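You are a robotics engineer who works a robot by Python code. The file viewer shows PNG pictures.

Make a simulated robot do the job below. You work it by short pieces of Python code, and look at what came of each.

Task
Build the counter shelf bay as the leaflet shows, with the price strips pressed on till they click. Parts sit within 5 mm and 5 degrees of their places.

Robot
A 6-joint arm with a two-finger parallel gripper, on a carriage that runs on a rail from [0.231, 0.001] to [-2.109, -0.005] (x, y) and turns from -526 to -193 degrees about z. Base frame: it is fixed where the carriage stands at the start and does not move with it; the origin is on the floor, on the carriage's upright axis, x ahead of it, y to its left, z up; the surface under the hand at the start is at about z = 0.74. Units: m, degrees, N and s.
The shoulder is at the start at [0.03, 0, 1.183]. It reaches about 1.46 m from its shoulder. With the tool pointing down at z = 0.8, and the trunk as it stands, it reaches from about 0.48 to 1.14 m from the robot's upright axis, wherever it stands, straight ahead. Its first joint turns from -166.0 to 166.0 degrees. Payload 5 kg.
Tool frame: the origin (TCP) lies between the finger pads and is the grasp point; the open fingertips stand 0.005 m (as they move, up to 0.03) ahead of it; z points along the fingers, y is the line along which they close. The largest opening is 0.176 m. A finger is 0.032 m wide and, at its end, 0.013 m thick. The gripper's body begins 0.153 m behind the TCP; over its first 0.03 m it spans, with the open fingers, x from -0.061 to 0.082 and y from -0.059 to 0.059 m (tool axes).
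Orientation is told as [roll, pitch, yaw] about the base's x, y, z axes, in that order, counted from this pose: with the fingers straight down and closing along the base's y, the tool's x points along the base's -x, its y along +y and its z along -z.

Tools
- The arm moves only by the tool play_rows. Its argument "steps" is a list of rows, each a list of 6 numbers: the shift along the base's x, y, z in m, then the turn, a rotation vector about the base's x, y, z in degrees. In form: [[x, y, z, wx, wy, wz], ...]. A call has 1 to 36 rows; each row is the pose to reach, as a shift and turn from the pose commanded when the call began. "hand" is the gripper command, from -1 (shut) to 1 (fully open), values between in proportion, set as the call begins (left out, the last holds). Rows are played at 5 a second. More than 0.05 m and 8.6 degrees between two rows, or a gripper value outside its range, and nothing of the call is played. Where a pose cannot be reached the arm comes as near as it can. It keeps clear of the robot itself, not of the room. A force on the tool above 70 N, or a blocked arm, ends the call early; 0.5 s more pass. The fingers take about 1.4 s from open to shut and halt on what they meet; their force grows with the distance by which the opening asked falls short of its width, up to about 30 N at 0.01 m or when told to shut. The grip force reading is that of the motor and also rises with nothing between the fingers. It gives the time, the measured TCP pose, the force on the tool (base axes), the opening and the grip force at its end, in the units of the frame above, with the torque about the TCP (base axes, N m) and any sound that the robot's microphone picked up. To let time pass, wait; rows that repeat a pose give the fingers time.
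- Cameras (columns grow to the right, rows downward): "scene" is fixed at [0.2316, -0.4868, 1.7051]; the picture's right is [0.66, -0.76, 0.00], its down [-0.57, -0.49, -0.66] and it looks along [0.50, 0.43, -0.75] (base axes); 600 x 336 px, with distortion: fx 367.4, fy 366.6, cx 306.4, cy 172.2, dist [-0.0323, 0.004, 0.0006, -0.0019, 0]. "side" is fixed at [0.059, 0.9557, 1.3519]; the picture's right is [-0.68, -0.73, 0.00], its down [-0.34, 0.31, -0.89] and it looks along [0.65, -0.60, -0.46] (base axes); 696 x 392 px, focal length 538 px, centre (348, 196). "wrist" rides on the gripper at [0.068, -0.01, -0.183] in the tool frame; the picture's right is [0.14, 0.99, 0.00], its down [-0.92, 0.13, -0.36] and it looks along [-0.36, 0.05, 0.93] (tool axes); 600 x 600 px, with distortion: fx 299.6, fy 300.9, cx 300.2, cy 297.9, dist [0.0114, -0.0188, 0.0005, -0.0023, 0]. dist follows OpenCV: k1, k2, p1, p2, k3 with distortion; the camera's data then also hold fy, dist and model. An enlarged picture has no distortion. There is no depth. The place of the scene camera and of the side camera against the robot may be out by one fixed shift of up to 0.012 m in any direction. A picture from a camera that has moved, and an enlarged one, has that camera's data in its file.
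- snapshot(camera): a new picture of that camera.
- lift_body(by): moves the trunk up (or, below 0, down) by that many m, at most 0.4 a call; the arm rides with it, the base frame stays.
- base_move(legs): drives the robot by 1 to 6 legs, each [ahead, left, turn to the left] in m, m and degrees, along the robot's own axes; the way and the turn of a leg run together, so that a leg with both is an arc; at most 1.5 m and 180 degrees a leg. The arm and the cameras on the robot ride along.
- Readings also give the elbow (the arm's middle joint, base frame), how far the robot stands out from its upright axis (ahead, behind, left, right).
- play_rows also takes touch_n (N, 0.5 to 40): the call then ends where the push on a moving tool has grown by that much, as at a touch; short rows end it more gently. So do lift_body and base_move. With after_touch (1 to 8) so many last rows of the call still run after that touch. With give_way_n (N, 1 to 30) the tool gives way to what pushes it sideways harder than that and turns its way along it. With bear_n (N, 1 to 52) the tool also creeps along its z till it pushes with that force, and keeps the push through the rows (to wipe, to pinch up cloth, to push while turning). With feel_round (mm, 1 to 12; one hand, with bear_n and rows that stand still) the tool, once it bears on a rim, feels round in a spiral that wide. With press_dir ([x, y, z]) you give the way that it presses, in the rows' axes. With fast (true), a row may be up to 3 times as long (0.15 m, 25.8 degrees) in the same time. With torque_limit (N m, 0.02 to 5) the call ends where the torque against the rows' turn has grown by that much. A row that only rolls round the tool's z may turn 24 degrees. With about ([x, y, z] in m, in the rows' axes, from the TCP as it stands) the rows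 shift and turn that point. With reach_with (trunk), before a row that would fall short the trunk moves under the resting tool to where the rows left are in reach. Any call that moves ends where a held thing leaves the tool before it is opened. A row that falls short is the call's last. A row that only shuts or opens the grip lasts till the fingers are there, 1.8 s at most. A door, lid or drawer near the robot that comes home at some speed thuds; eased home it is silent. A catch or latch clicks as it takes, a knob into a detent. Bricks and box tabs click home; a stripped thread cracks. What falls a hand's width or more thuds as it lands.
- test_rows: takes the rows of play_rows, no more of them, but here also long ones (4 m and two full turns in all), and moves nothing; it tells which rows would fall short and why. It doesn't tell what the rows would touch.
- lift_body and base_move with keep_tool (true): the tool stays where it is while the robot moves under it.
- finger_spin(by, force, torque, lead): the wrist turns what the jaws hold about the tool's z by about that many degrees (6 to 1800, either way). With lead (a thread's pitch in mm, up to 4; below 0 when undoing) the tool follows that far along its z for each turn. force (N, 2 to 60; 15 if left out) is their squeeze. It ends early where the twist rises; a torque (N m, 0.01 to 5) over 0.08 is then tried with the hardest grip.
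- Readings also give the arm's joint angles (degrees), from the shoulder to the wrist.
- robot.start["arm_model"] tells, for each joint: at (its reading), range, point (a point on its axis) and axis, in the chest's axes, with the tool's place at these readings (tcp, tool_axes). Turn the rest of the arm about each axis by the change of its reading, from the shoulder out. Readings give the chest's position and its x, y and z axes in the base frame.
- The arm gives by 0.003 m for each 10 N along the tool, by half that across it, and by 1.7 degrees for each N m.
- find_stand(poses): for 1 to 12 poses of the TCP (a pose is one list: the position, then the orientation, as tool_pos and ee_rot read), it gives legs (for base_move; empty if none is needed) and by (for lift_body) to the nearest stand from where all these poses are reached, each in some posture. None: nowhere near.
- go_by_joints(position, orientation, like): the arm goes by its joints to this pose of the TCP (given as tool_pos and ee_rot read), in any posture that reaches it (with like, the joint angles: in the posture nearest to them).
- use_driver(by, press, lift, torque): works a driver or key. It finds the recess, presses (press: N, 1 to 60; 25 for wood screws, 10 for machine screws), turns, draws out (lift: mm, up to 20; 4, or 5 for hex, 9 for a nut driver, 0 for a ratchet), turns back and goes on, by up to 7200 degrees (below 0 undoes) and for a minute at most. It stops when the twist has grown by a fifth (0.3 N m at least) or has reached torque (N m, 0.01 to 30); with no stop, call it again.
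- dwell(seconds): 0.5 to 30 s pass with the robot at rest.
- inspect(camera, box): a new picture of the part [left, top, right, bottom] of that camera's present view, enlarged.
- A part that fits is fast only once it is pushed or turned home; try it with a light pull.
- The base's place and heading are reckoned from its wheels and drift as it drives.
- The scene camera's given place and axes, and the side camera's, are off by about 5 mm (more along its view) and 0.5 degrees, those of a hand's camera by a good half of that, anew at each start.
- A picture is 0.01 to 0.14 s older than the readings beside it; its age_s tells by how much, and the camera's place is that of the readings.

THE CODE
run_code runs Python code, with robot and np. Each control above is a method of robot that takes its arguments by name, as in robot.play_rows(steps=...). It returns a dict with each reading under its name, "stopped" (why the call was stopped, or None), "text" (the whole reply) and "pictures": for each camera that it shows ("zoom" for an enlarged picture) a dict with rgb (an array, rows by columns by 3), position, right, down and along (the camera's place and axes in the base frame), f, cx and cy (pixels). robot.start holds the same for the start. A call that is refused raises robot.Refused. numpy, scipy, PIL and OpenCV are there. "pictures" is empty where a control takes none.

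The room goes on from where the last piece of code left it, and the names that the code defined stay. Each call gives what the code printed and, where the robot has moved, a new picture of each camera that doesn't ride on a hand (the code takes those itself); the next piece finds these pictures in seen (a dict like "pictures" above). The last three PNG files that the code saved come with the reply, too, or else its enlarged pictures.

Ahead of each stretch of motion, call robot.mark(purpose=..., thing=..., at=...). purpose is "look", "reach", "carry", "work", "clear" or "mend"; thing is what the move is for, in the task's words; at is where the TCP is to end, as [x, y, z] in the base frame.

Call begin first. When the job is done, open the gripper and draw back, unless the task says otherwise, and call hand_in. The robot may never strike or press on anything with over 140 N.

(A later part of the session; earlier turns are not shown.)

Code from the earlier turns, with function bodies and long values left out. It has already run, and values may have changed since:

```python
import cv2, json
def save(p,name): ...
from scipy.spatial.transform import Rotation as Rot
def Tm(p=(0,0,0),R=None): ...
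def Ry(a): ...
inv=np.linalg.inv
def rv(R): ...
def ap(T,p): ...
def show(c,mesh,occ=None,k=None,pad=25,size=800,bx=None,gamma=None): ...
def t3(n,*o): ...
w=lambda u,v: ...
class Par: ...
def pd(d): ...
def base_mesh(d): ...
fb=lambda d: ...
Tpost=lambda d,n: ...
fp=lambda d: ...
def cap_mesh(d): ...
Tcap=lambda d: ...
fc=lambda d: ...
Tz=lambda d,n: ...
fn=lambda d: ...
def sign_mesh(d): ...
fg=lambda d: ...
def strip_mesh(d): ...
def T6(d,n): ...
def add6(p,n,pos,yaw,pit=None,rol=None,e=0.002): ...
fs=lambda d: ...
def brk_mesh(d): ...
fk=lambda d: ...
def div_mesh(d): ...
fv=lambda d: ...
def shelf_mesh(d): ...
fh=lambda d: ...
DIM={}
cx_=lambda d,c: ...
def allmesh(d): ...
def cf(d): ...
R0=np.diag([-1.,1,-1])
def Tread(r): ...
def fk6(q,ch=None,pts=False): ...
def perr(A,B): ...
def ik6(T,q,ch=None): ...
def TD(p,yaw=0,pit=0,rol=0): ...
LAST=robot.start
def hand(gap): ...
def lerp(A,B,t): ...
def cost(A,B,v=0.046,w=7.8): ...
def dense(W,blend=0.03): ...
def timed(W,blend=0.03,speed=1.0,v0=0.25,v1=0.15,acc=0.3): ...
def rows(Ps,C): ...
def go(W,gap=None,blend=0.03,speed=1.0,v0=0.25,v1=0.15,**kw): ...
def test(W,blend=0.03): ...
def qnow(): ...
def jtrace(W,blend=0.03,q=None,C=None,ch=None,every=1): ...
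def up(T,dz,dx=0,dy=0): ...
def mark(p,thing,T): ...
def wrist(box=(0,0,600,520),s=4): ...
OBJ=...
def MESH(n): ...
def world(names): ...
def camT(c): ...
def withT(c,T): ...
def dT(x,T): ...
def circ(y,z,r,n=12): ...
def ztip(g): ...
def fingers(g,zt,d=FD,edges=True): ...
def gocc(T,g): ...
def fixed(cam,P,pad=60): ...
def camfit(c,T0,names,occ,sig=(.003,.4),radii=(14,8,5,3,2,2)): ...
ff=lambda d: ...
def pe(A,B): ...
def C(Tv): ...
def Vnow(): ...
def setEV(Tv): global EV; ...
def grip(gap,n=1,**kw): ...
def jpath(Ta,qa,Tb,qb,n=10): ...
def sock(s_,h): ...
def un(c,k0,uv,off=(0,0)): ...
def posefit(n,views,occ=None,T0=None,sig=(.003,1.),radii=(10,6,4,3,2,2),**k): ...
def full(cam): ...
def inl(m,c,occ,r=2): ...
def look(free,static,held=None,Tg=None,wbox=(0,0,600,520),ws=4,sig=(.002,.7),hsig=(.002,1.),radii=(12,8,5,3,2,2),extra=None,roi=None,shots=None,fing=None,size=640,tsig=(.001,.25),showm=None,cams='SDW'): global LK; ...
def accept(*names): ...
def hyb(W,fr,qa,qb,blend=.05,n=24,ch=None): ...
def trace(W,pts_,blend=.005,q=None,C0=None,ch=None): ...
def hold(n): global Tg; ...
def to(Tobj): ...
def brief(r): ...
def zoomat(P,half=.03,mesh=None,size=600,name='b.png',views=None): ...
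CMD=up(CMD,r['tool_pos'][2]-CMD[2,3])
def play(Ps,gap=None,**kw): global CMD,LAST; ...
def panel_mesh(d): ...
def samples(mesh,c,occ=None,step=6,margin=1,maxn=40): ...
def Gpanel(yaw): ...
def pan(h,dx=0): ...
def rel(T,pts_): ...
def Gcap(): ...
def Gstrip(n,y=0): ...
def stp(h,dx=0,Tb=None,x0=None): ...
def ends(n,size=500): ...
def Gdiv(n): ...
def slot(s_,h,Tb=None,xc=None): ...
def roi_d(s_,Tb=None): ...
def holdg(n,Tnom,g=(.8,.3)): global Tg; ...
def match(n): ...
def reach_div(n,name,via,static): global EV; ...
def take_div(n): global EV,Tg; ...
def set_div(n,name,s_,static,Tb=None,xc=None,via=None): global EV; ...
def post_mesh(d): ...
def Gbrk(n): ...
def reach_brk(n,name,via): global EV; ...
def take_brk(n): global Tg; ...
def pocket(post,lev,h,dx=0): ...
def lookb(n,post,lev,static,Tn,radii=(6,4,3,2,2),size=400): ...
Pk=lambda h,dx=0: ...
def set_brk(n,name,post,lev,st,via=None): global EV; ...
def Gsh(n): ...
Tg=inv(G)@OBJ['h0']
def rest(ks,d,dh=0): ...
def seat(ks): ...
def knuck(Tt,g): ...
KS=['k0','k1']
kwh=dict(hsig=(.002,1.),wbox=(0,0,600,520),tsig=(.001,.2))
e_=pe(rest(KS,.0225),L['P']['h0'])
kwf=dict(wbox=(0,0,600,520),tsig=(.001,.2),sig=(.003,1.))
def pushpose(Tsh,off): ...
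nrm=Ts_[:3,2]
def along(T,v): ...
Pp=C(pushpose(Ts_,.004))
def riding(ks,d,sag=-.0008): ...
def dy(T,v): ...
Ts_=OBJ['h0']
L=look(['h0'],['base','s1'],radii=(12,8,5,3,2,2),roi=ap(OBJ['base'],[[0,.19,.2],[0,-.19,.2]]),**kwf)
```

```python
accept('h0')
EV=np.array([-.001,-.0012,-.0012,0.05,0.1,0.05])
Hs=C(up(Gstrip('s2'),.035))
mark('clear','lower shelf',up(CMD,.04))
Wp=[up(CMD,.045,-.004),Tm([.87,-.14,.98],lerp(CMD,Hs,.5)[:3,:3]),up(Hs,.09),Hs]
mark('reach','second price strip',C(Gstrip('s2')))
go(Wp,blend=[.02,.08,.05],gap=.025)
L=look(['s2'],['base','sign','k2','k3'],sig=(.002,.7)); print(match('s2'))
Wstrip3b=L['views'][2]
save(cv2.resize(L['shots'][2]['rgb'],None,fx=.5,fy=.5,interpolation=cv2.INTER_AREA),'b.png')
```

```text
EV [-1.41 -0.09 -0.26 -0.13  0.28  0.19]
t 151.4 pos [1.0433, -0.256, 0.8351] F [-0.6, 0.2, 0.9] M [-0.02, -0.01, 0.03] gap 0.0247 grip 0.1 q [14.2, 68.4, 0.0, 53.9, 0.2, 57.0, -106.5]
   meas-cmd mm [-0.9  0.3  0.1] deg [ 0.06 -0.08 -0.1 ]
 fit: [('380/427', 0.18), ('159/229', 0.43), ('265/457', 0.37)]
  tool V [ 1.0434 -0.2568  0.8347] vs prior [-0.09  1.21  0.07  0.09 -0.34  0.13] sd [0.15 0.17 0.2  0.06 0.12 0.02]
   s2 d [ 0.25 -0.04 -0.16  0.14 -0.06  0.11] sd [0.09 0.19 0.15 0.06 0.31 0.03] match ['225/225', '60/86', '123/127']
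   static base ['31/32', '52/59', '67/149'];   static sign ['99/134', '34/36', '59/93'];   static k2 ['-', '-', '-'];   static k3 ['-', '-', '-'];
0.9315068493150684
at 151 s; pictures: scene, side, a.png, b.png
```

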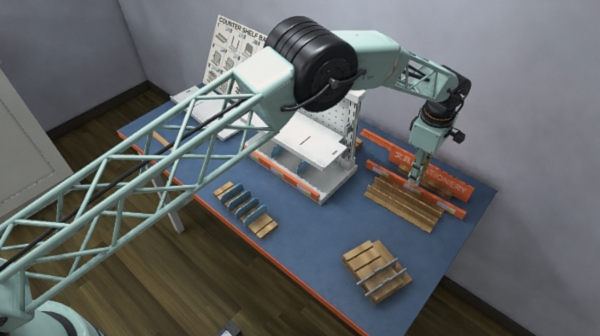

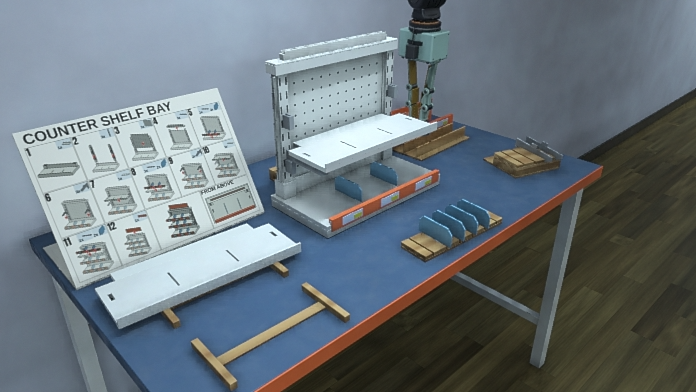

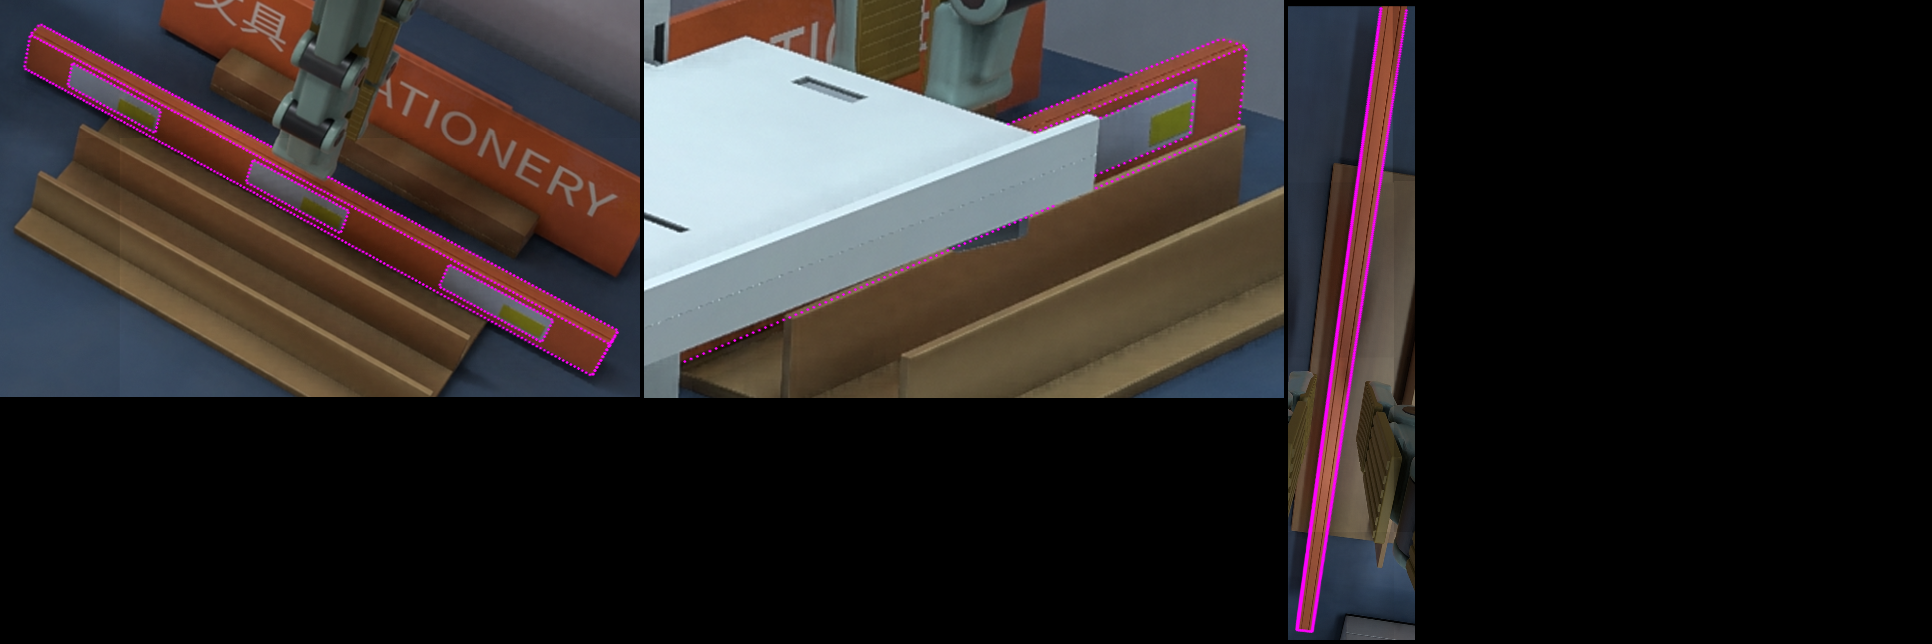

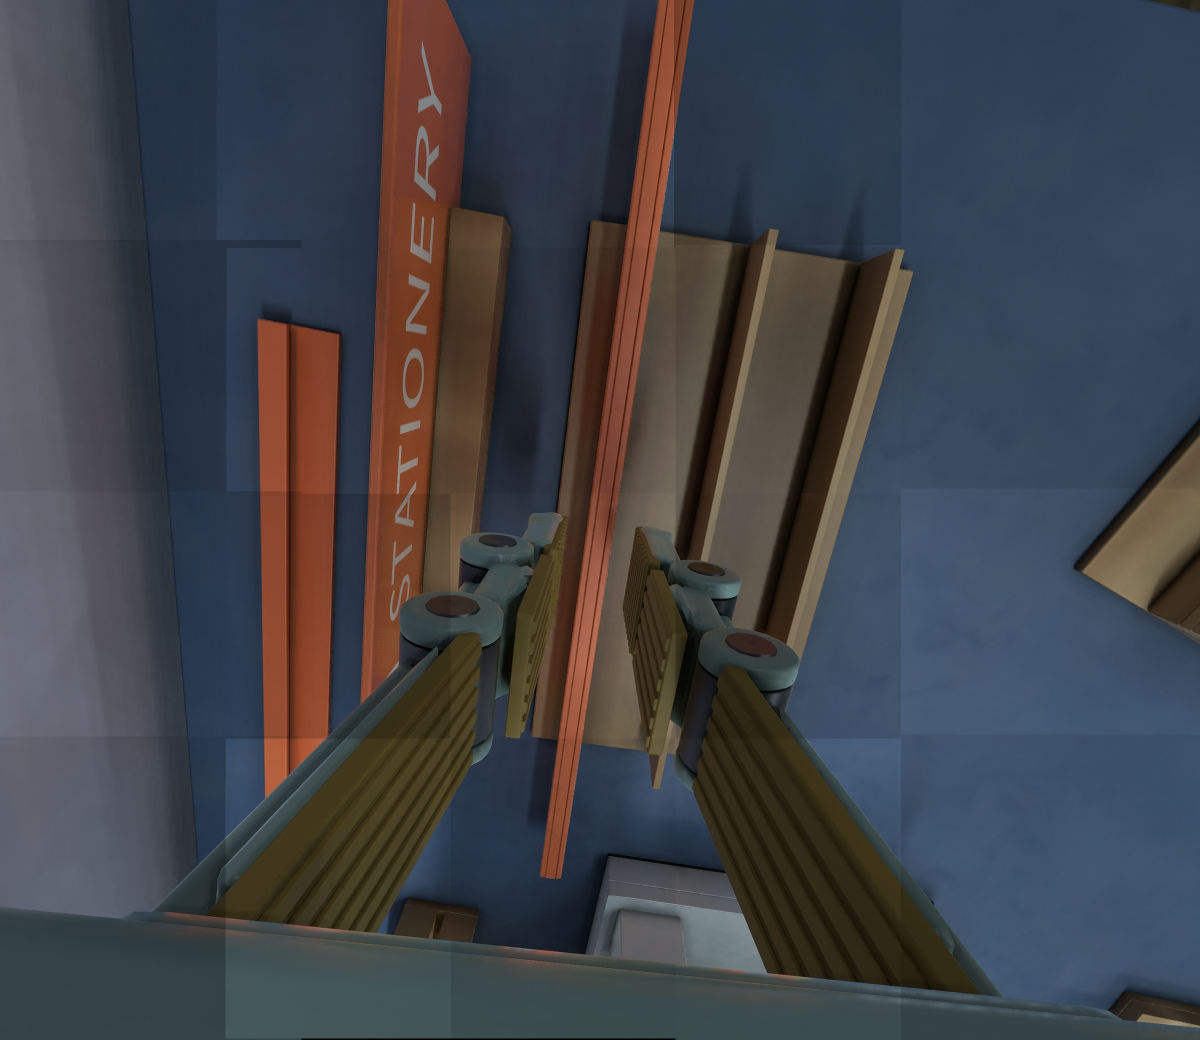

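```python
accept('s2'); Gs=Gstrip('s2')
go(C(Gs),speed=.3,v1=.1)
r=grip(0.0)
Tg=inv(Gs)@OBJ['s2']
assert 0.008<r['finger_gap']<0.013
def Sx(sh): return lambda h,dx=0: stp(h,dx,OBJ[sh],DIM['h_x0'])
S=Sx('h0')
mark('carry','second price strip',to(S(0)))
EV=np.array([-.001,-.001,-.0008,0.05,0.05,0.05])
Tq=to(S(.06,-.012))
go([up(CMD,.07),Tm([.85,-.27,Tq[2,3]],lerp(CMD,Tq,.5)[:3,:3]),Tq,to(S(.018,-.004))],blend=[.035,.08,.035],speed=.9,v0=.15,v1=.06)
def looks(n,sh,Tn,radii=(12,8,5,3,2,2),size=640):
    look([sh],['base','s1'],held=n,Tg=Tg,radii=radii,hsig=(.0015,1.),sig=(.0007,.3),wbox=(100,0,500,520),size=size,roi=ap(OBJ['base'],[[-.18,.19,0],[-.18,-.19,0]]))
    OBJ[sh]=LK['P'][sh]
    e_=pe(Tn(),LK['P'][n]); print('err',e_,'match',round(match(n),2),'ends',np.round((ap(inv(OBJ[sh])@LK['P'][n],[[.003,.18,0],[.003,-.18,0]])-[DIM['h_x0'],0,.014])*1000,2).tolist()); return e_
looks('s2','h0',lambda:S(.018,-.004))
```

```text
EV [-0.78 -0.46 -0.38  0.15 -0.35  0.09]
t 152.4 pos [1.0442, -0.2583, 0.7995] F [1.3, 0.3, 0.3] M [0.05, 0.05, -0.03] gap 0.0247 grip 0.0 q [14.3, 70.7, 0.0, 53.0, 0.2, 56.0, -106.6]
   meas-cmd mm [-0.  -1.2  0.4] deg [ 0.2  -0.16 -0.07]
t 153.1 pos [1.044, -0.258, 0.7992] F [0.3, -0.3, 0.3] M [-0.06, 0.0, 0.01] gap 0.0108 grip 30.2 q [14.3, 70.7, 0.0, 53.0, 0.2, 56.0, -106.6]
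   | mean force: [-0.15, -0.22, -0.03]
   meas-cmd mm [-0.2 -0.9  0.1] deg [ 0.2  -0.16 -0.07]
t 157.8 pos [0.813, 0.1275, 0.9495] F [0.1, 0.7, 0.2] M [0.03, 0.0, 0.0] gap 0.0108 grip 29.7 q [-9.3, 42.4, 0.0, 100.9, -0.1, 35.7, -81.1]
   meas-cmd mm [-1.3 -2.2 -0.1] deg [0.24 0.06 0.24]
 fit: [('721/823', 0.25), ('922/1108', 0.32), ('216/325', 0.22)]
  tool V [0.8128 0.1254 0.9494] vs prior [-0.55 -1.18  0.18 -0.    0.14  0.12] sd [0.16 0.16 0.21 0.09 0.07 0.04]
   h0 d [-0.11  0.09  0.03  0.01  0.03  0.02] sd [0.11 0.12 0.08 0.04 0.07 0.04] match ['160/187', '200/216', '102/191']
   s2 d [-0.01  2.37 -0.06 -0.06 -1.04  0.01] sd [0.05 0.24 0.26 0.09 0.3  0.02] match ['167/195', '240/252', '87/104']
   static base ['195/225', '303/372', '-'];   static s1 ['211/216', '259/268', '30/31'];
err [-0.42 -0.96  0.47  0.04 -0.92  0.23] match 0.9 ends [[-5.14, 179.05, 18.64], [-3.69, -180.94, 18.41]]
at 158 s; pictures: scene, side, a.png
```

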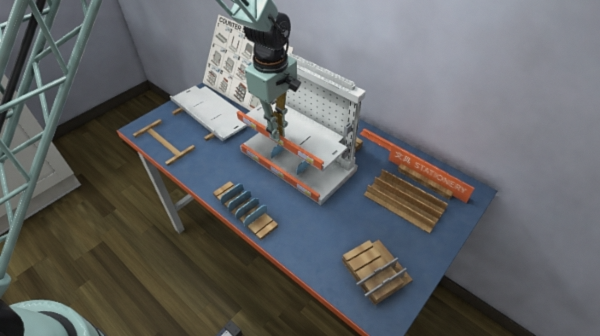

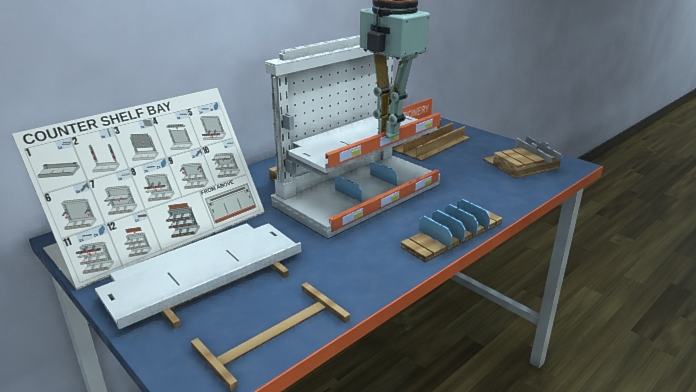

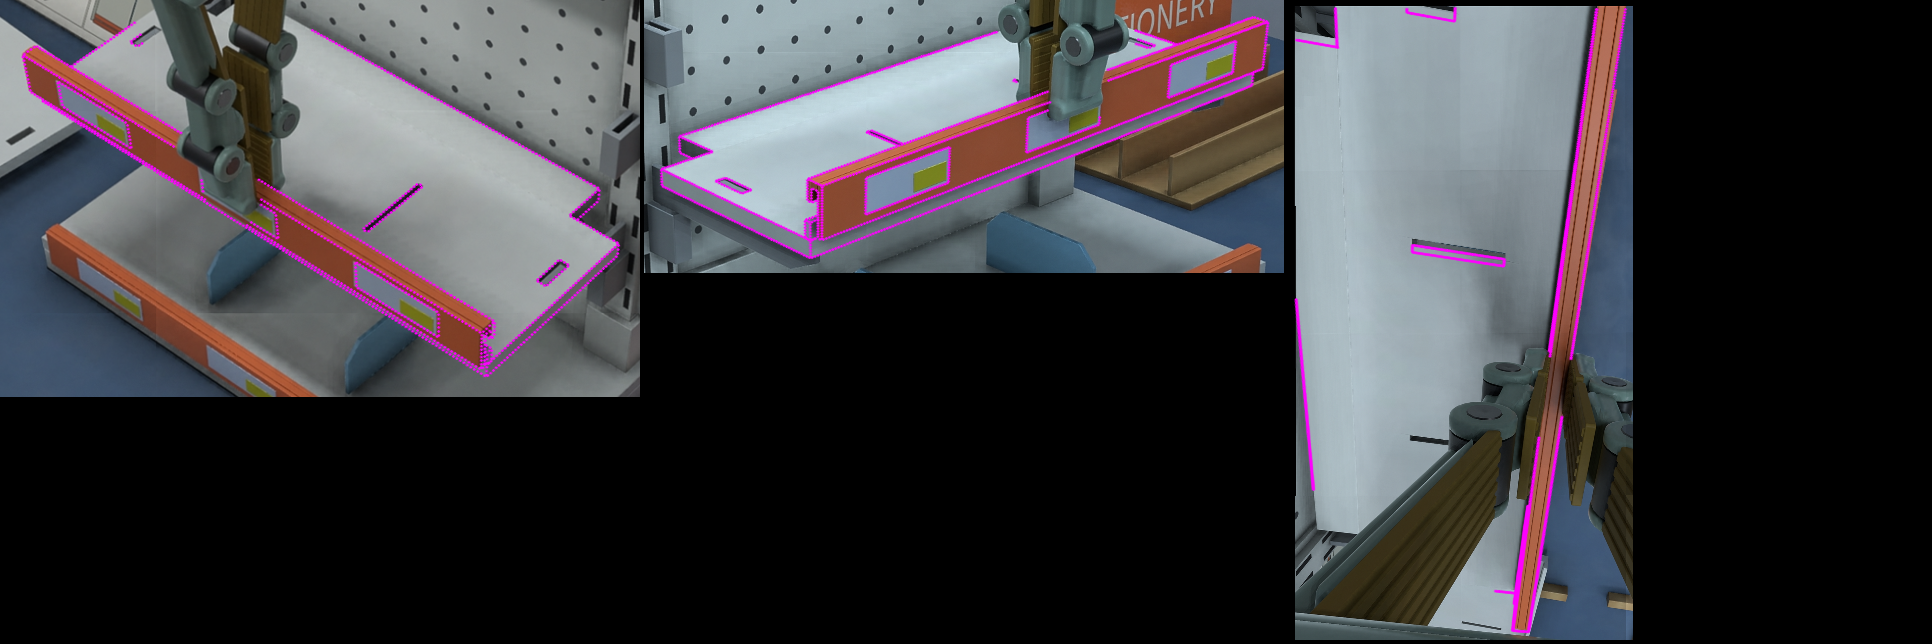

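```python
import inspect as _i
_Tread=Tread
_look=look
def look(*a,**k):
    global LAST
    keep=LAST; L2=dict(LAST); Tv=lerp(Vnow(),up(Tread(LAST),0,-.0002,-.0008),.3)
    # feed the blended prior through the old formula
    Tm_=up(lerp(Vnow(),Tv,1/.6),0,-.0004,.0023)
    L2['tool_pos']=list(Tm_[:3,3]); L2['ee_rot']=list(Rot.from_matrix(Tm_[:3,:3]@R0.T).as_euler('xyz',degrees=True)); LAST=L2
    try: return _look(*a,**k)
    finally: LAST=keep
shots=LK['shots']
look(['h0'],['base','s1'],held='s2',Tg=Tg,radii=(8,5,3,2,2),hsig=(.0015,1.),sig=(.0007,.3),shots=shots,size=400)
OBJ['h0']=LK['P']['h0']; print(pe(S(.018,-.004),LK['P']['s2']))
holdg('s2',S(.018,-.004),(.9,.7))
mark('work','second price strip',to(S(0)))
r=go([to(S(.0125,-.0001)),to(S(-.004,-.0001))],blend=.002,speed=.12,v0=.03,v1=.05,touch_n=7)
looks('s2','h0',lambda:S(0),radii=(8,5,3,2,2),size=450); ends('s2')
```

```text
fit: [('717/821', 0.27), ('907/1104', 0.34), ('279/318', 0.34)]
  tool V [0.8125 0.1287 0.9493] vs prior [-0.58  0.61  0.33  0.03  0.06  0.19] sd [0.14 0.14 0.16 0.06 0.06 0.04]
   h0 d [-0.07 -0.03  0.02 -0.01 -0.01  0.01] sd [0.11 0.11 0.08 0.03 0.07 0.04] match ['161/187', '194/212', '172/188']
   s2 d [ 0.01 -0.45  0.23 -0.04 -0.5   0.01] sd [0.05 0.22 0.21 0.07 0.3  0.02] match ['165/193', '230/252', '94/102']
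   static base ['195/225', '303/372', '-'];   static s1 ['211/216', '259/268', '31/31'];
[-0.55 -0.45  0.68  0.05 -0.47  0.23]
EV [-1.71 -0.98 -0.26  0.14  0.11  0.29]
t 159.6 pos [0.8178, 0.1294, 0.9308] F [-1.1, 0.1, -0.6] M [0.0, 0.08, -0.05] gap 0.0108 grip 29.3 q [-9.3, 43.9, 0.0, 100.7, -0.2, 34.4, -80.6]
   | heard: snap
   | stopped in row 5: the force on the tool changed by as much as was asked; the commanded pose now lies on the row's line, as far along as the tool got
   meas-cmd mm [-1.3 -0.7 -0. ] deg [ 0.17 -0.26 -0.1 ]
 fit: [('701/769', 0.25), ('892/1083', 0.34), ('206/244', 0.22)]
  tool V [0.8171 0.129  0.9302] vs prior [-0.3   0.01 -0.44  0.   -0.29 -0.16] sd [0.16 0.13 0.17 0.05 0.07 0.04]
   h0 d [ 0.28  0.18 -0.16  0.01 -0.16 -0.15] sd [0.14 0.11 0.08 0.03 0.09 0.05] match ['131/147', '196/200', '93/105']
   s2 d [-0.09  0.25 -0.05  0.02 -0.42  0.05] sd [0.05 0.21 0.2  0.06 0.3  0.02] match ['185/190', '220/250', '89/102']
   static base ['188/216', '294/365', '0/1'];   static s1 ['212/216', '259/268', '35/36'];
err [-0.52 -0.26 -0.21  0.02 -0.65 -0.07] match 0.91 ends [[-0.29, 179.74, -0.1], [-0.76, -180.26, -0.23]]
at 160 s; pictures: scene, side, a.png, b.png
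```

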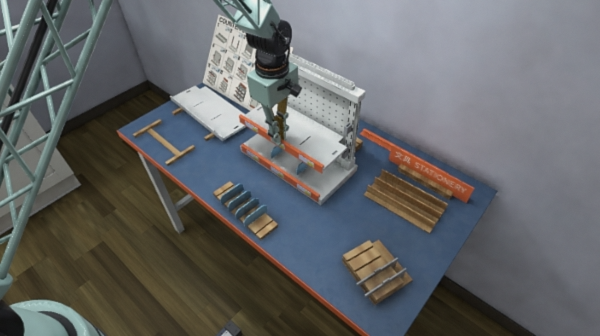

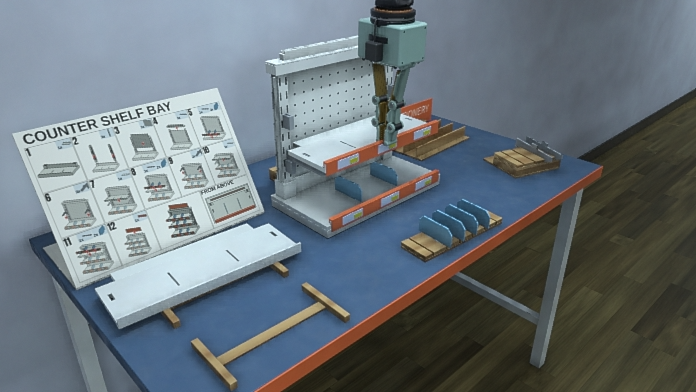

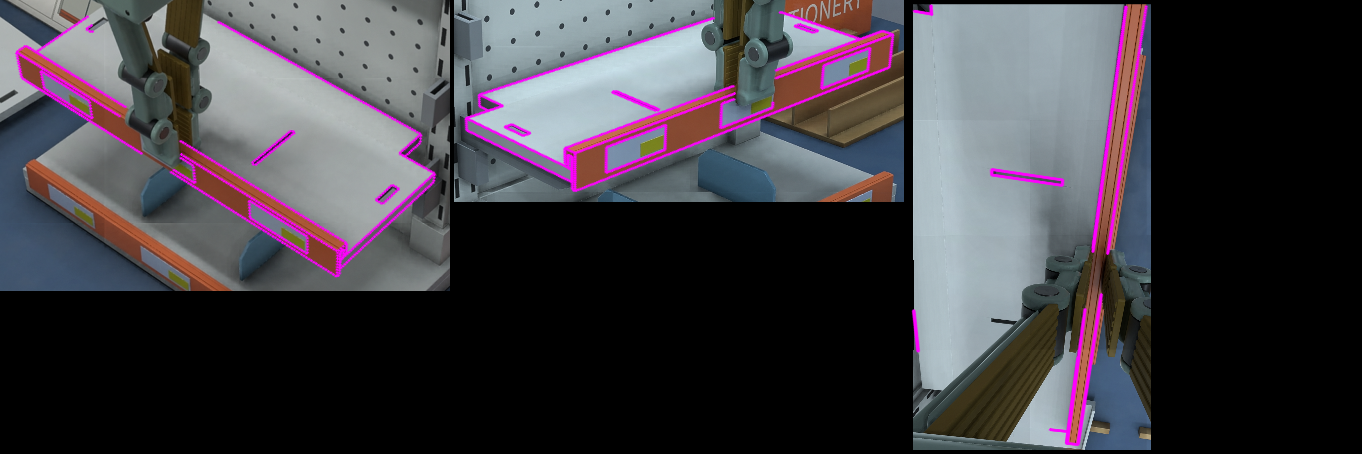

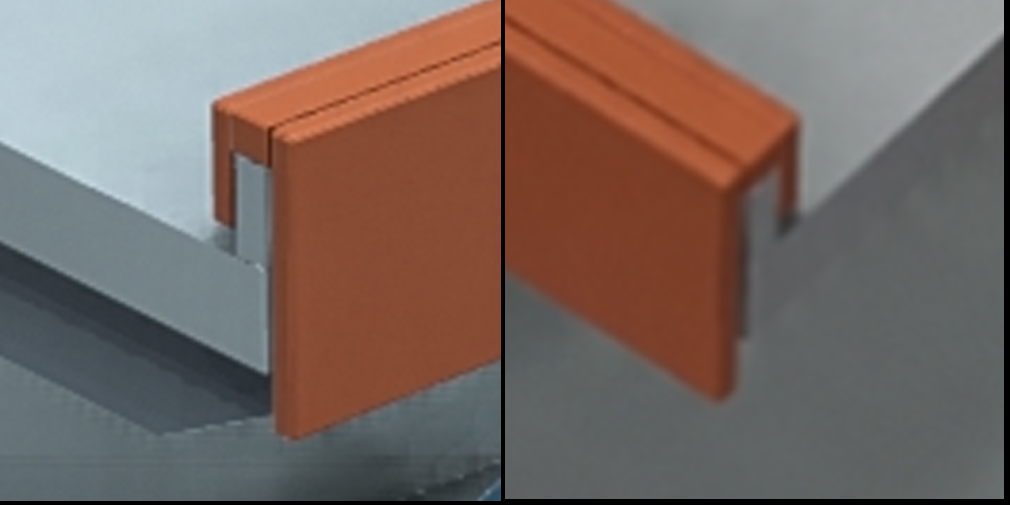

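```python
hold('s2'); Tsh=OBJ['h0'].copy(); Cdown=CMD.copy()
mark('work','second price strip',up(CMD,.0015))
r=play([up(CMD,.0008),up(CMD,.0015),up(CMD,.0015),up(CMD,.0015)])
looks('s2','h0',lambda:S(0),radii=(5,3,2,2),size=300)
print('shelf lip rose',(ap(OBJ['h0'],[-.077,0,0])-ap(Tsh,[-.077,0,0]))*1000)
```

```text
EV [-1.94 -1.13 -0.63  0.15 -0.29  0.02]
t 160.4 pos [0.8167, 0.1286, 0.9299] F [-0.1, 0.0, -0.5] M [0.14, 0.06, 0.0] gap 0.0108 grip 29.3 q [-9.3, 44.0, 0.0, 100.3, -0.1, 35.1, -80.6]
   | mean force: [-0.31, -0.19, -1.32]
   meas-cmd mm [-2.4 -1.5 -2.4] deg [ 0.07 -0.06 -0.1 ]
 fit: [('706/769', 0.27), ('912/1083', 0.33), ('209/243', 0.21)]
  tool V [0.8169 0.1292 0.9309] vs prior [ 0.01  0.6  -0.26 -0.01  0.27  0.01] sd [0.16 0.13 0.18 0.06 0.07 0.04]
   h0 d [-0.17  0.2   0.28 -0.01  0.28 -0.08] sd [0.15 0.11 0.08 0.03 0.09 0.04] match ['130/147', '198/201', '94/104']
   s2 d [ 0.01  0.21  0.14 -0.01 -0.26 -0.01] sd [0.05 0.21 0.2  0.06 0.32 0.02] match ['188/190', '228/249', '95/103']
   static base ['191/216', '298/365', '-'];   static s1 ['212/216', '258/268', '35/36'];
err [-0.69 -0.12 -0.02 -0.   -0.85 -0.04] match 0.94 ends [[-0.58, 179.88, 0.02], [-0.8, -180.12, 0.06]]
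shelf lip rose [-0.1803  0.3052  0.6519]
at 160 s; pictures: scene, side, a.png
```

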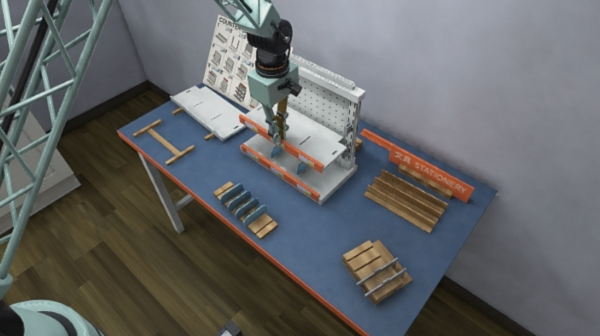

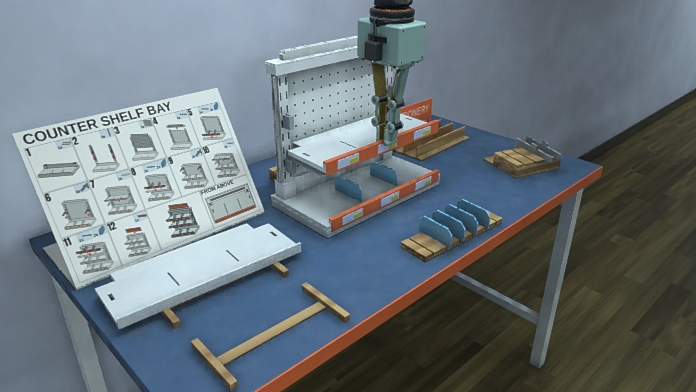

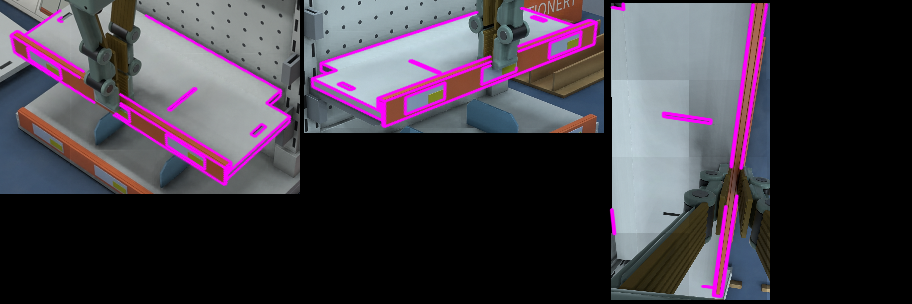

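```python
Tsr=inv(OBJ['h0'])@LK['P']['s2']
mark('clear','second price strip',up(CMD,.04))
play([Cdown],gap=.022)
reach_div('v4','third divider',[up(CMD,.055),Tm([.72,.09,CMD[2,3]+.04])],['base','s1'])
def refit(n,views=None,**k):
    P=world([n]).V; occ=gocc(Vnow(),LAST['finger_gap'])+world([m for m in OBJ if m!=n])
    OBJ[n]=posefit(n,views or [fixed('scene',P),fixed('side',P)],occ,**{'radii':(6,4,3,2,2),**k})
refit('h0'); OBJ['s2']=OBJ['h0']@Tsr; print(pe(seat(KS),OBJ['h0']))
```

```text
t 161.1 pos [0.8174, 0.1287, 0.9296] F [-0.9, -0.6, 0.5] M [0.01, -0.01, -0.03] gap 0.022 grip 0.0 q [-9.3, 44.0, 0.0, 100.3, -0.1, 35.0, -80.6]
   meas-cmd mm [-1.7 -1.4 -1.2] deg [ 0.07 -0.06 -0.1 ]
t 165.2 pos [0.6239, 0.0523, 0.8402] F [0.3, 0.2, 0.1] M [-0.02, -0.04, 0.02] gap 0.022 grip 0.1 q [-4.9, 42.8, 0.0, 127.8, 2.0, 9.4, 7.7]
   meas-cmd mm [-0.5 -1.7 -1.8] deg [0.07 0.09 0.04]
 fit: [('186/198', 0.31), ('247/286', 0.33), ('517/659', 0.39)]
  tool V [0.6242 0.0523 0.8402] vs prior [ 0.5   0.05 -1.28 -0.02 -0.01 -0.04] sd [0.09 0.08 0.16 0.05 0.04 0.02]
   v4 d [-0.03 -0.27 -0.07 -0.24  0.12  0.01] sd [0.19 0.18 0.25 0.26 0.45 0.1 ] match ['32/35', '51/58', '109/121']
   static base ['5/5', '-', '26/42'];   static s1 ['29/29', '-', '70/82'];   static v1 ['30/30', '34/35', '137/140'];   static v2 ['34/35', '65/67', '99/117'];   static v3 ['27/29', '70/78', '72/72'];
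match 0.897196261682243
 fit: [('150/167', 0.11), ('306/309', 0.14)]
   h0 moved [ 0.04 -0.05 -0.12  0.01 -0.1   0.02] sd [0.18 0.11 0.07 0.03 0.08 0.05]
[ 0.1   0.64 -0.12  0.02 -0.24  0.09]
at 165 s; pictures: scene, side, a.png
```

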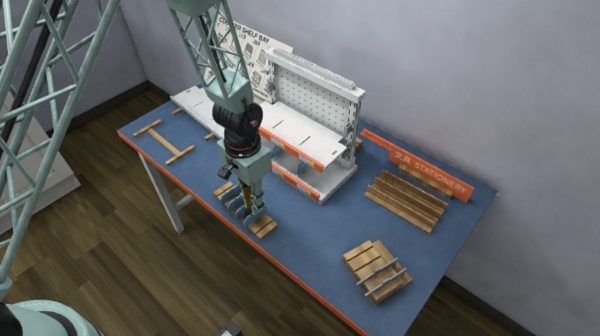

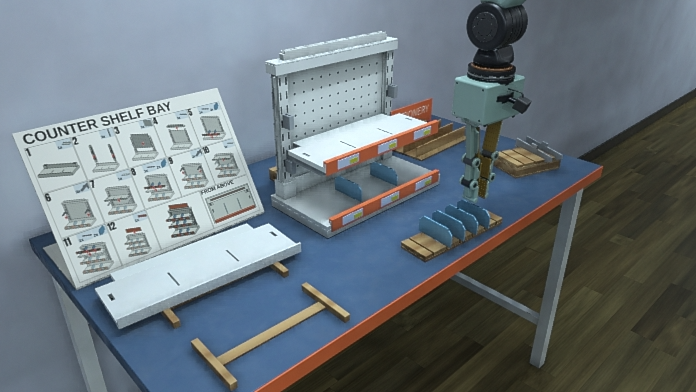

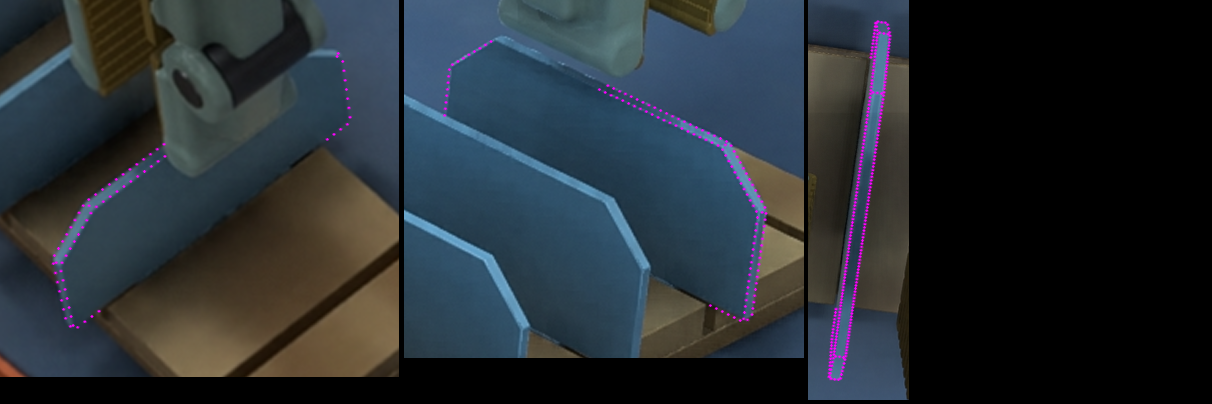

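```python
XC=(DIM['h_s0']+DIM['h_s1'])/2
take_div('v4')
zt_=OBJ['h0'][2,3]+.06-OBJ['v4'][2,3]
set_div('v4','third divider',-1,['h0','s2','s1'],Tb=OBJ['h0'],xc=XC,via=[up(CMD,.05),up(CMD,zt_,.12)])
```

```text
EV [-0.21 -1.76 -1.81  0.    0.02  0.04]
t 166.2 pos [0.6224, 0.0528, 0.8032] F [0.2, -0.2, -0.4] M [-0.01, 0.01, 0.06] gap 0.022 grip 0.1 q [-5.0, 46.3, 0.0, 127.7, 3.3, 5.9, 6.4]
   meas-cmd mm [-1.6 -1.4 -0.5] deg [ 0.4  -0.11 -0.03]
t 166.9 pos [0.6226, 0.053, 0.803] F [-0.1, -0.2, -0.2] M [0.0, -0.04, -0.01] gap 0.0027 grip 24.2 q [-5.1, 46.4, 0.0, 127.4, 0.4, 6.6, 9.5]
   | mean force: [-0.3, 0.09, 0.12]
   meas-cmd mm [-1.4 -1.2 -0.7] deg [ 0.02  0.22 -0.03]
t 170.2 pos [0.877, 0.0704, 0.9603] F [0.0, -0.6, 1.0] M [-0.03, 0.0, -0.01] gap 0.0027 grip 23.9 q [-4.7, 45.2, 0.0, 92.2, 0.0, 41.7, 4.8]
   meas-cmd mm [ 0.7 -0.6 -1. ] deg [ 0.03  0.12 -0.04]
 fit: [('385/414', 0.29), ('257/344', 0.5), ('296/319', 0.19)]
  tool V [0.877  0.0694 0.9606] vs prior [ 0.97 -0.13 -0.76 -0.04  0.01 -0.05] sd [0.06 0.11 0.08 0.06 0.03 0.03]
   v4 d [ 0.71  0.02 -0.95  0.02  0.24  0.  ] sd [0.17 0.07 0.21 0.11 0.32 0.08] match ['32/42', '58/75', '86/94']
   static h0 ['105/117', '71/78', '114/114'];   static s2 ['168/170', '189/191', '45/45'];   static s1 ['85/85', '-', '63/66'];
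err [ 2.01 -0.11 -2.16 -0.03  0.28 -0.09] 0.8341232227488151
EV [ 0.62 -1.59 -0.71  0.    0.08  0.01]
t 171.0 pos [0.8753, 0.0707, 0.9564] F [0.4, -0.1, 0.2] M [0.0, -0.05, -0.02] gap 0.0027 grip 24.1 q [-4.8, 45.3, 0.0, 92.5, 0.0, 41.3, 4.8]
   meas-cmd mm [ 0.5 -0.4 -0.9] deg [ 0.03  0.21 -0.07]
 fit: [('385/405', 0.28), ('253/344', 0.5), ('474/509', 0.18)]
  tool V [0.8751 0.0694 0.9569] vs prior [-0.21 -0.16  0.37 -0.04  0.08 -0.02] sd [0.04 0.12 0.08 0.06 0.03 0.02]
   v4 d [ 0.45 -0.02  0.17  0.01 -0.04 -0.06] sd [0.16 0.08 0.21 0.12 0.32 0.08] match ['37/41', '58/76', '82/94']
   static h0 ['97/109', '69/78', '105/106'];   static s2 ['168/170', '187/191', '230/243'];   static s1 ['85/85', '-', '62/66'];
err [ 0.06 -0.07  0.49 -0.02  0.08 -0.1 ] 0.8388625592417062
EV [ 0.32 -1.62 -0.38 -0.03  0.2  -0.04]
t 172.5 pos [0.8747, 0.07, 0.9466] F [-0.4, -0.8, 0.0] M [-0.02, 0.07, 0.02] gap 0.0027 grip 24.0 q [-4.8, 45.9, 0.0, 92.7, 0.0, 40.6, 4.8]
   | stopped in row 4: the force on the tool changed by as much as was asked; the commanded pose now lies on the row's line, as far along as the tool got
   meas-cmd mm [-0.2 -1.1 -0. ] deg [-0.08  0.33 -0.1 ]
 fit: [('366/388', 0.28), ('187/301', 0.75), ('420/465', 0.21)]
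  tool V [0.8751 0.0693 0.9463] vs prior [ 0.13 -0.13 -0.06  0.05  0.14 -0.01] sd [0.03 0.12 0.1  0.07 0.03 0.02]
   v4 d [ 0.03  0.1  -0.08  0.16 -0.04 -0.06] sd [0.17 0.1  0.26 0.15 0.34 0.09] match ['27/30', '35/45', '68/85']
   static h0 ['90/103', '65/65', '66/72'];   static s2 ['169/170', '115/191', '228/242'];   static s1 ['85/85', '-', '62/65'];
final [-0.19 -0.09 -0.39  0.19  0.13 -0.09] 0.8125
at 172 s; pictures: scene, side, a.png
```

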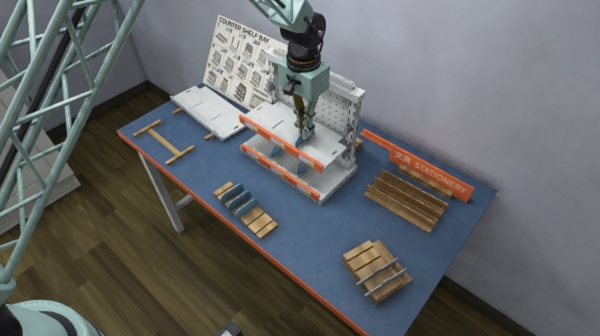

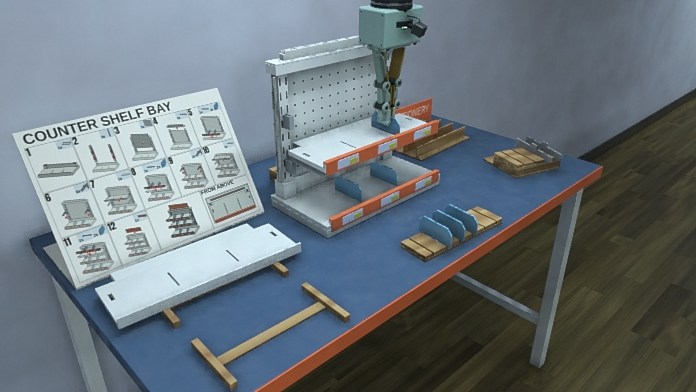

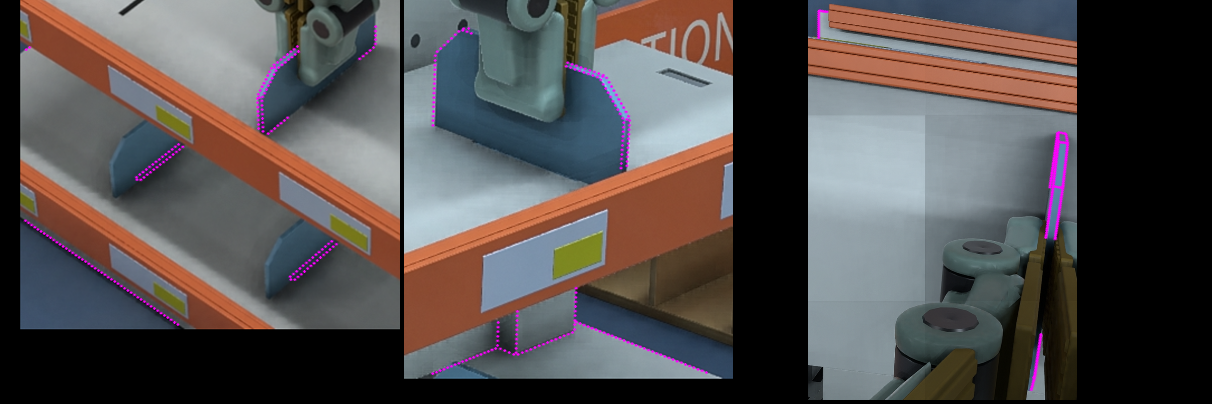

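```python
mark('clear','third divider',up(CMD,.04))
grip(.02)
reach_div('v1','fourth divider',[up(CMD,.05),Tm([.74,.13,CMD[2,3]+.04])],['base','s1'])
refit('h0'); OBJ['s2']=OBJ['h0']@Tsr
take_div('v1')
set_div('v1','fourth divider',1,['h0','s2','s1'],Tb=OBJ['h0'],xc=XC,via=[up(CMD,.05),up(CMD,zt_,.12)])
```

```text
t 173.0 pos [0.8747, 0.07, 0.9466] F [-0.4, -0.2, 0.1] M [0.04, 0.02, 0.0] gap 0.0201 grip 0.0 q [-4.8, 45.9, 0.0, 92.7, 0.0, 40.6, 4.8]
   | mean force: [-0.07, 0.19, 0.17]
   meas-cmd mm [-0.2 -1.1 -0. ] deg [-0.08  0.33 -0.1 ]
t 175.7 pos [0.6342, 0.1745, 0.8409] F [-0.1, -0.4, 0.1] M [-0.05, 0.02, -0.01] gap 0.0216 grip 0.1 q [-15.7, 43.4, 0.0, 123.8, 2.9, 12.6, 17.5]
   meas-cmd mm [ 0.3  0.9 -1.1] deg [-0.02  0.1  -0.04]
 fit: [('237/253', 0.21), ('236/278', 0.27), ('375/510', 0.43)]
  tool V [0.6334 0.1726 0.8419] vs prior [-0.07  0.03  0.25  0.07  0.04 -0.01] sd [0.1  0.11 0.17 0.09 0.04 0.04]
   v1 d [ 0.14 -0.36  0.18 -0.55 -0.   -0.12] sd [0.17 0.14 0.19 0.21 0.37 0.1 ] match ['40/44', '60/69', '112/132']
   static base ['19/19', '18/18', '20/34'];   static s1 ['46/46', '43/43', '52/60'];   static v2 ['56/58', '53/56', '59/72'];   static v3 ['47/49', '40/44', '114/127'];
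match 0.8653061224489796
 fit: [('217/237', 0.13), ('256/256', 0.14)]
   h0 moved [-0.08 -0.02 -0.01 -0.01 -0.07 -0.01] sd [0.17 0.09 0.07 0.03 0.09 0.05]
EV [-0.53 -0.97 -0.09  0.06  0.07  0.05]
t 176.8 pos [0.6329, 0.172, 0.8022] F [0.1, 0.8, 0.1] M [0.05, -0.07, 0.01] gap 0.0216 grip 0.0 q [-15.8, 47.1, 0.0, 123.7, 1.4, 8.9, 19.0]
   meas-cmd mm [-1.  -1.1 -0.1] deg [ 0.27 -0.    0.23]
t 177.5 pos [0.633, 0.1719, 0.8022] F [0.1, 0.2, 0.3] M [-0.02, 0.0, 0.01] gap 0.0027 grip 24.5 q [-15.8, 47.1, 0.0, 123.8, 1.5, 8.8, 18.9]
   | mean force: [0.02, -0.01, -0.05]
   meas-cmd mm [-0.9 -1.2 -0.1] deg [ 0.27 -0.1   0.23]
t 180.6 pos [0.8758, 0.1902, 0.9616] F [0.2, 0.3, 0.4] M [0.01, 0.02, -0.01] gap 0.0027 grip 24.4 q [-12.8, 46.2, 0.0, 89.7, -0.3, 42.9, 13.2]
   meas-cmd mm [-0.1 -0.8  0.3] deg [ 0.05 -0.11 -0.13]
 fit: [('319/335', 0.25), ('316/402', 0.47), ('445/482', 0.15)]
  tool V [0.8758 0.1899 0.9608] vs prior [ 0.47  0.48 -0.88 -0.   -0.18 -0.13] sd [0.04 0.13 0.27 0.09 0.03 0.02]
   v1 d [ 0.17  0.03  0.11  0.04  0.38 -0.01] sd [0.15 0.07 0.32 0.11 0.32 0.08] match ['41/44', '54/75', '83/94']
   static h0 ['61/66', '104/131', '74/75'];   static s2 ['164/164', '186/196', '228/245'];   static s1 ['61/61', '-', '66/68'];
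err [ 0.94  0.48 -0.82  0.04  0.16 -0.21] 0.8356807511737089
EV [-0.11 -1.04 -0.43  0.05 -0.17 -0.1 ]
t 181.3 pos [0.874, 0.1904, 0.9555] F [-0.2, 0.1, -0.3] M [-0.01, 0.04, -0.01] gap 0.0027 grip 24.1 q [-12.8, 46.5, 0.0, 89.9, -0.3, 42.5, 13.1]
   meas-cmd mm [-1.2 -0.2 -0.4] deg [ 0.06 -0.06 -0.19]
 fit: [('314/330', 0.24), ('311/396', 0.46), ('424/474', 0.28)]
  tool V [0.875  0.1891 0.9558] vs prior [ 0.23 -0.47  0.28 -0.02  0.07 -0.04] sd [0.04 0.13 0.26 0.09 0.03 0.02]
   v1 d [ 0.23  0.14 -0.28  0.09  0.37 -0.1 ] sd [0.16 0.09 0.33 0.13 0.32 0.08] match ['37/44', '51/75', '78/95']
   static h0 ['55/61', '104/124', '68/68'];   static s2 ['164/164', '185/196', '224/243'];   static s1 ['61/61', '-', '66/68'];
err [-0.02 -0.33  0.01  0.07  0.48 -0.16] 0.7757009345794392
EV [-0.27 -1.5  -0.14  0.03 -0.06 -0.16]
t 182.8 pos [0.8746, 0.1908, 0.9455] F [-0.1, -0.1, 1.1] M [-0.01, -0.06, 0.02] gap 0.0027 grip 24.3 q [-12.8, 47.1, 0.0, 90.1, -0.3, 41.5, 13.1]
   | stopped in row 4: the force on the tool changed by as much as was asked; the commanded pose now lies on the row's line, as far along as the tool got
   meas-cmd mm [-0.7 -0.1 -0. ] deg [ 0.18 -0.01 -0.24]
 fit: [('302/315', 0.26), ('260/353', 0.47), ('386/457', 0.34)]
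  tool V [0.875  0.189  0.9457] vs prior [ 0.17 -0.53  0.27 -0.01  0.04 -0.01] sd [0.04 0.14 0.28 0.1  0.03 0.02]
   v1 d [ 0.    0.02 -0.19  0.16  0.08 -0.12] sd [0.17 0.09 0.37 0.14 0.36 0.09] match ['26/29', '41/43', '71/85']
   static h0 ['54/61', '94/114', '63/64'];   static s2 ['164/164', '167/196', '217/242'];   static s1 ['61/61', '-', '62/66'];
final [-0.06 -0.3  -0.46  0.19  0.14 -0.15] 0.8789808917197452
at 183 s; pictures: scene, side, a.png
```

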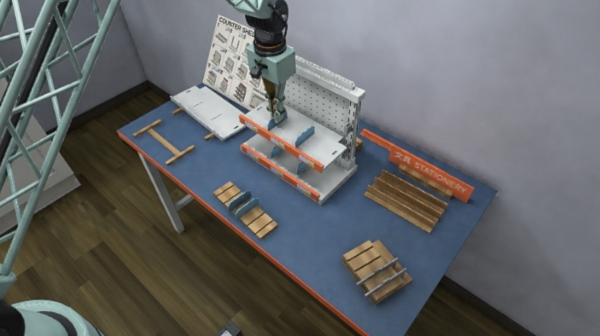

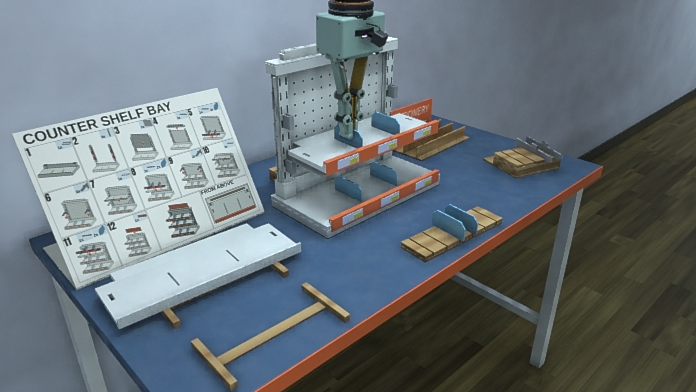

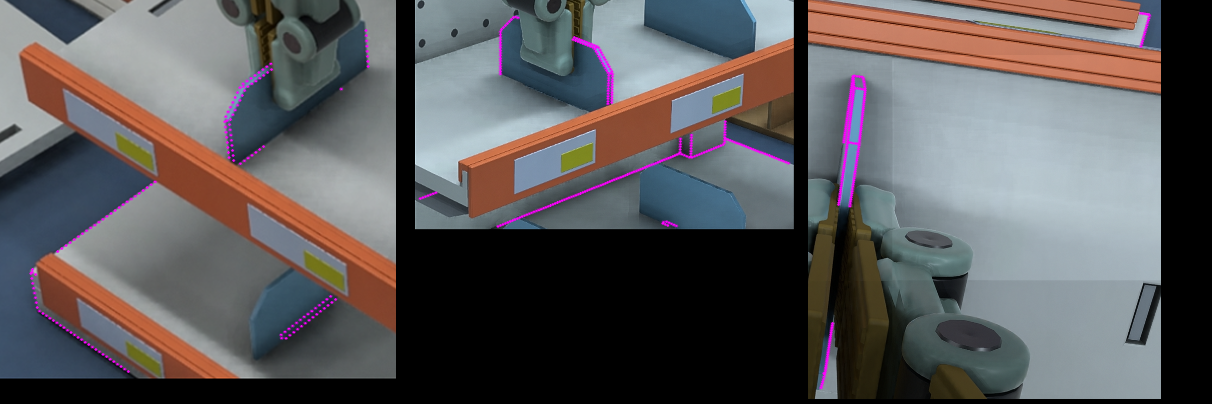

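```python
mark('clear','fourth divider',up(CMD,.04))
grip(.019)
reach_brk('k2','third bracket',[up(CMD,.06),Tm([.76,-.05,CMD[2,3]+.05])])
for n,s_ in(('A',1),('B',-1)):
    refit(n,sig=(.0005,.4)); print(n,pe(sock(s_,0),OBJ[n]))
refit('panel',sig=(.0007,.3)); refit('cap',sig=(.001,.3)); print(pe(pan(.29),OBJ['cap']))
```

```text
t 183.4 pos [0.8746, 0.1908, 0.9455] F [0.4, -0.8, 0.2] M [-0.01, -0.02, 0.03] gap 0.0188 grip 0.1 q [-12.8, 47.0, 0.0, 90.2, -0.3, 41.5, 13.1]
   | mean force: [-0.06, 0.43, -0.02]
   meas-cmd mm [-0.7 -0.1 -0. ] deg [ 0.18 -0.01 -0.24]
t 187.5 pos [0.6859, -0.3309, 0.8482] F [-0.4, -0.3, -0.3] M [0.01, -0.03, -0.02] gap 0.0188 grip 0.0 q [27.2, 46.3, 0.0, 111.6, 1.9, 19.6, -11.0]
   meas-cmd mm [ 0.5 -0.1 -0.4] deg [0.24 0.09 0.05]
 fit: [('122/175', 0.43), ('158/195', 0.28), ('399/594', 0.57)]
  tool V [ 0.685  -0.3338  0.8489] vs prior [ 0.   -1.68  0.48 -0.04  0.06 -0.02] sd [0.14 0.13 0.28 0.07 0.06 0.02]
   k2 d [ 0.11  0.27  0.08 -0.19  0.01  0.06] sd [0.2  0.12 0.26 0.19 0.17 0.06] match ['33/40', '79/87', '217/237']
   static base ['-', '-', '123/161'];   static s1 ['-', '-', '5/12'];   static k3 ['68/95', '54/60', '81/100'];
match 0.9038461538461539
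 fit: [('220/266', 0.19), ('569/656', 0.2)]
   A moved [ 0.03  0.27  0.13  0.03 -0.34  0.1 ] sd [0.24 0.19 0.1  0.05 0.07 0.23]
A [ 0.03  0.3   0.16  0.04 -0.34  0.11]
 fit: [('93/325', 0.36), ('321/337', 0.16)]
   B moved [ 0.08 -0.01 -0.02  0.03 -0.32 -0.11] sd [0.3  0.3  0.13 0.08 0.08 0.28]
B [ 0.02  0.09 -0.02  0.06 -0.31 -0.  ]
 fit: [('78/90', 0.19), ('129/137', 0.13)]
   panel moved [ 0.11 -0.03 -0.05 -0.01 -0.38  0.07] sd [0.35 0.22 0.11 0.06 0.12 0.08]
 fit: [('138/416', 0.54), ('384/408', 0.38)]
   cap moved [-1.51 -0.11  0.03 -0.01 -0.19  0.06] sd [0.21 0.17 0.08 0.03 0.21 0.05]
[-1.08  0.39  0.18  0.01  0.05  0.04]
at 187 s; pictures: scene, side, a.png
```

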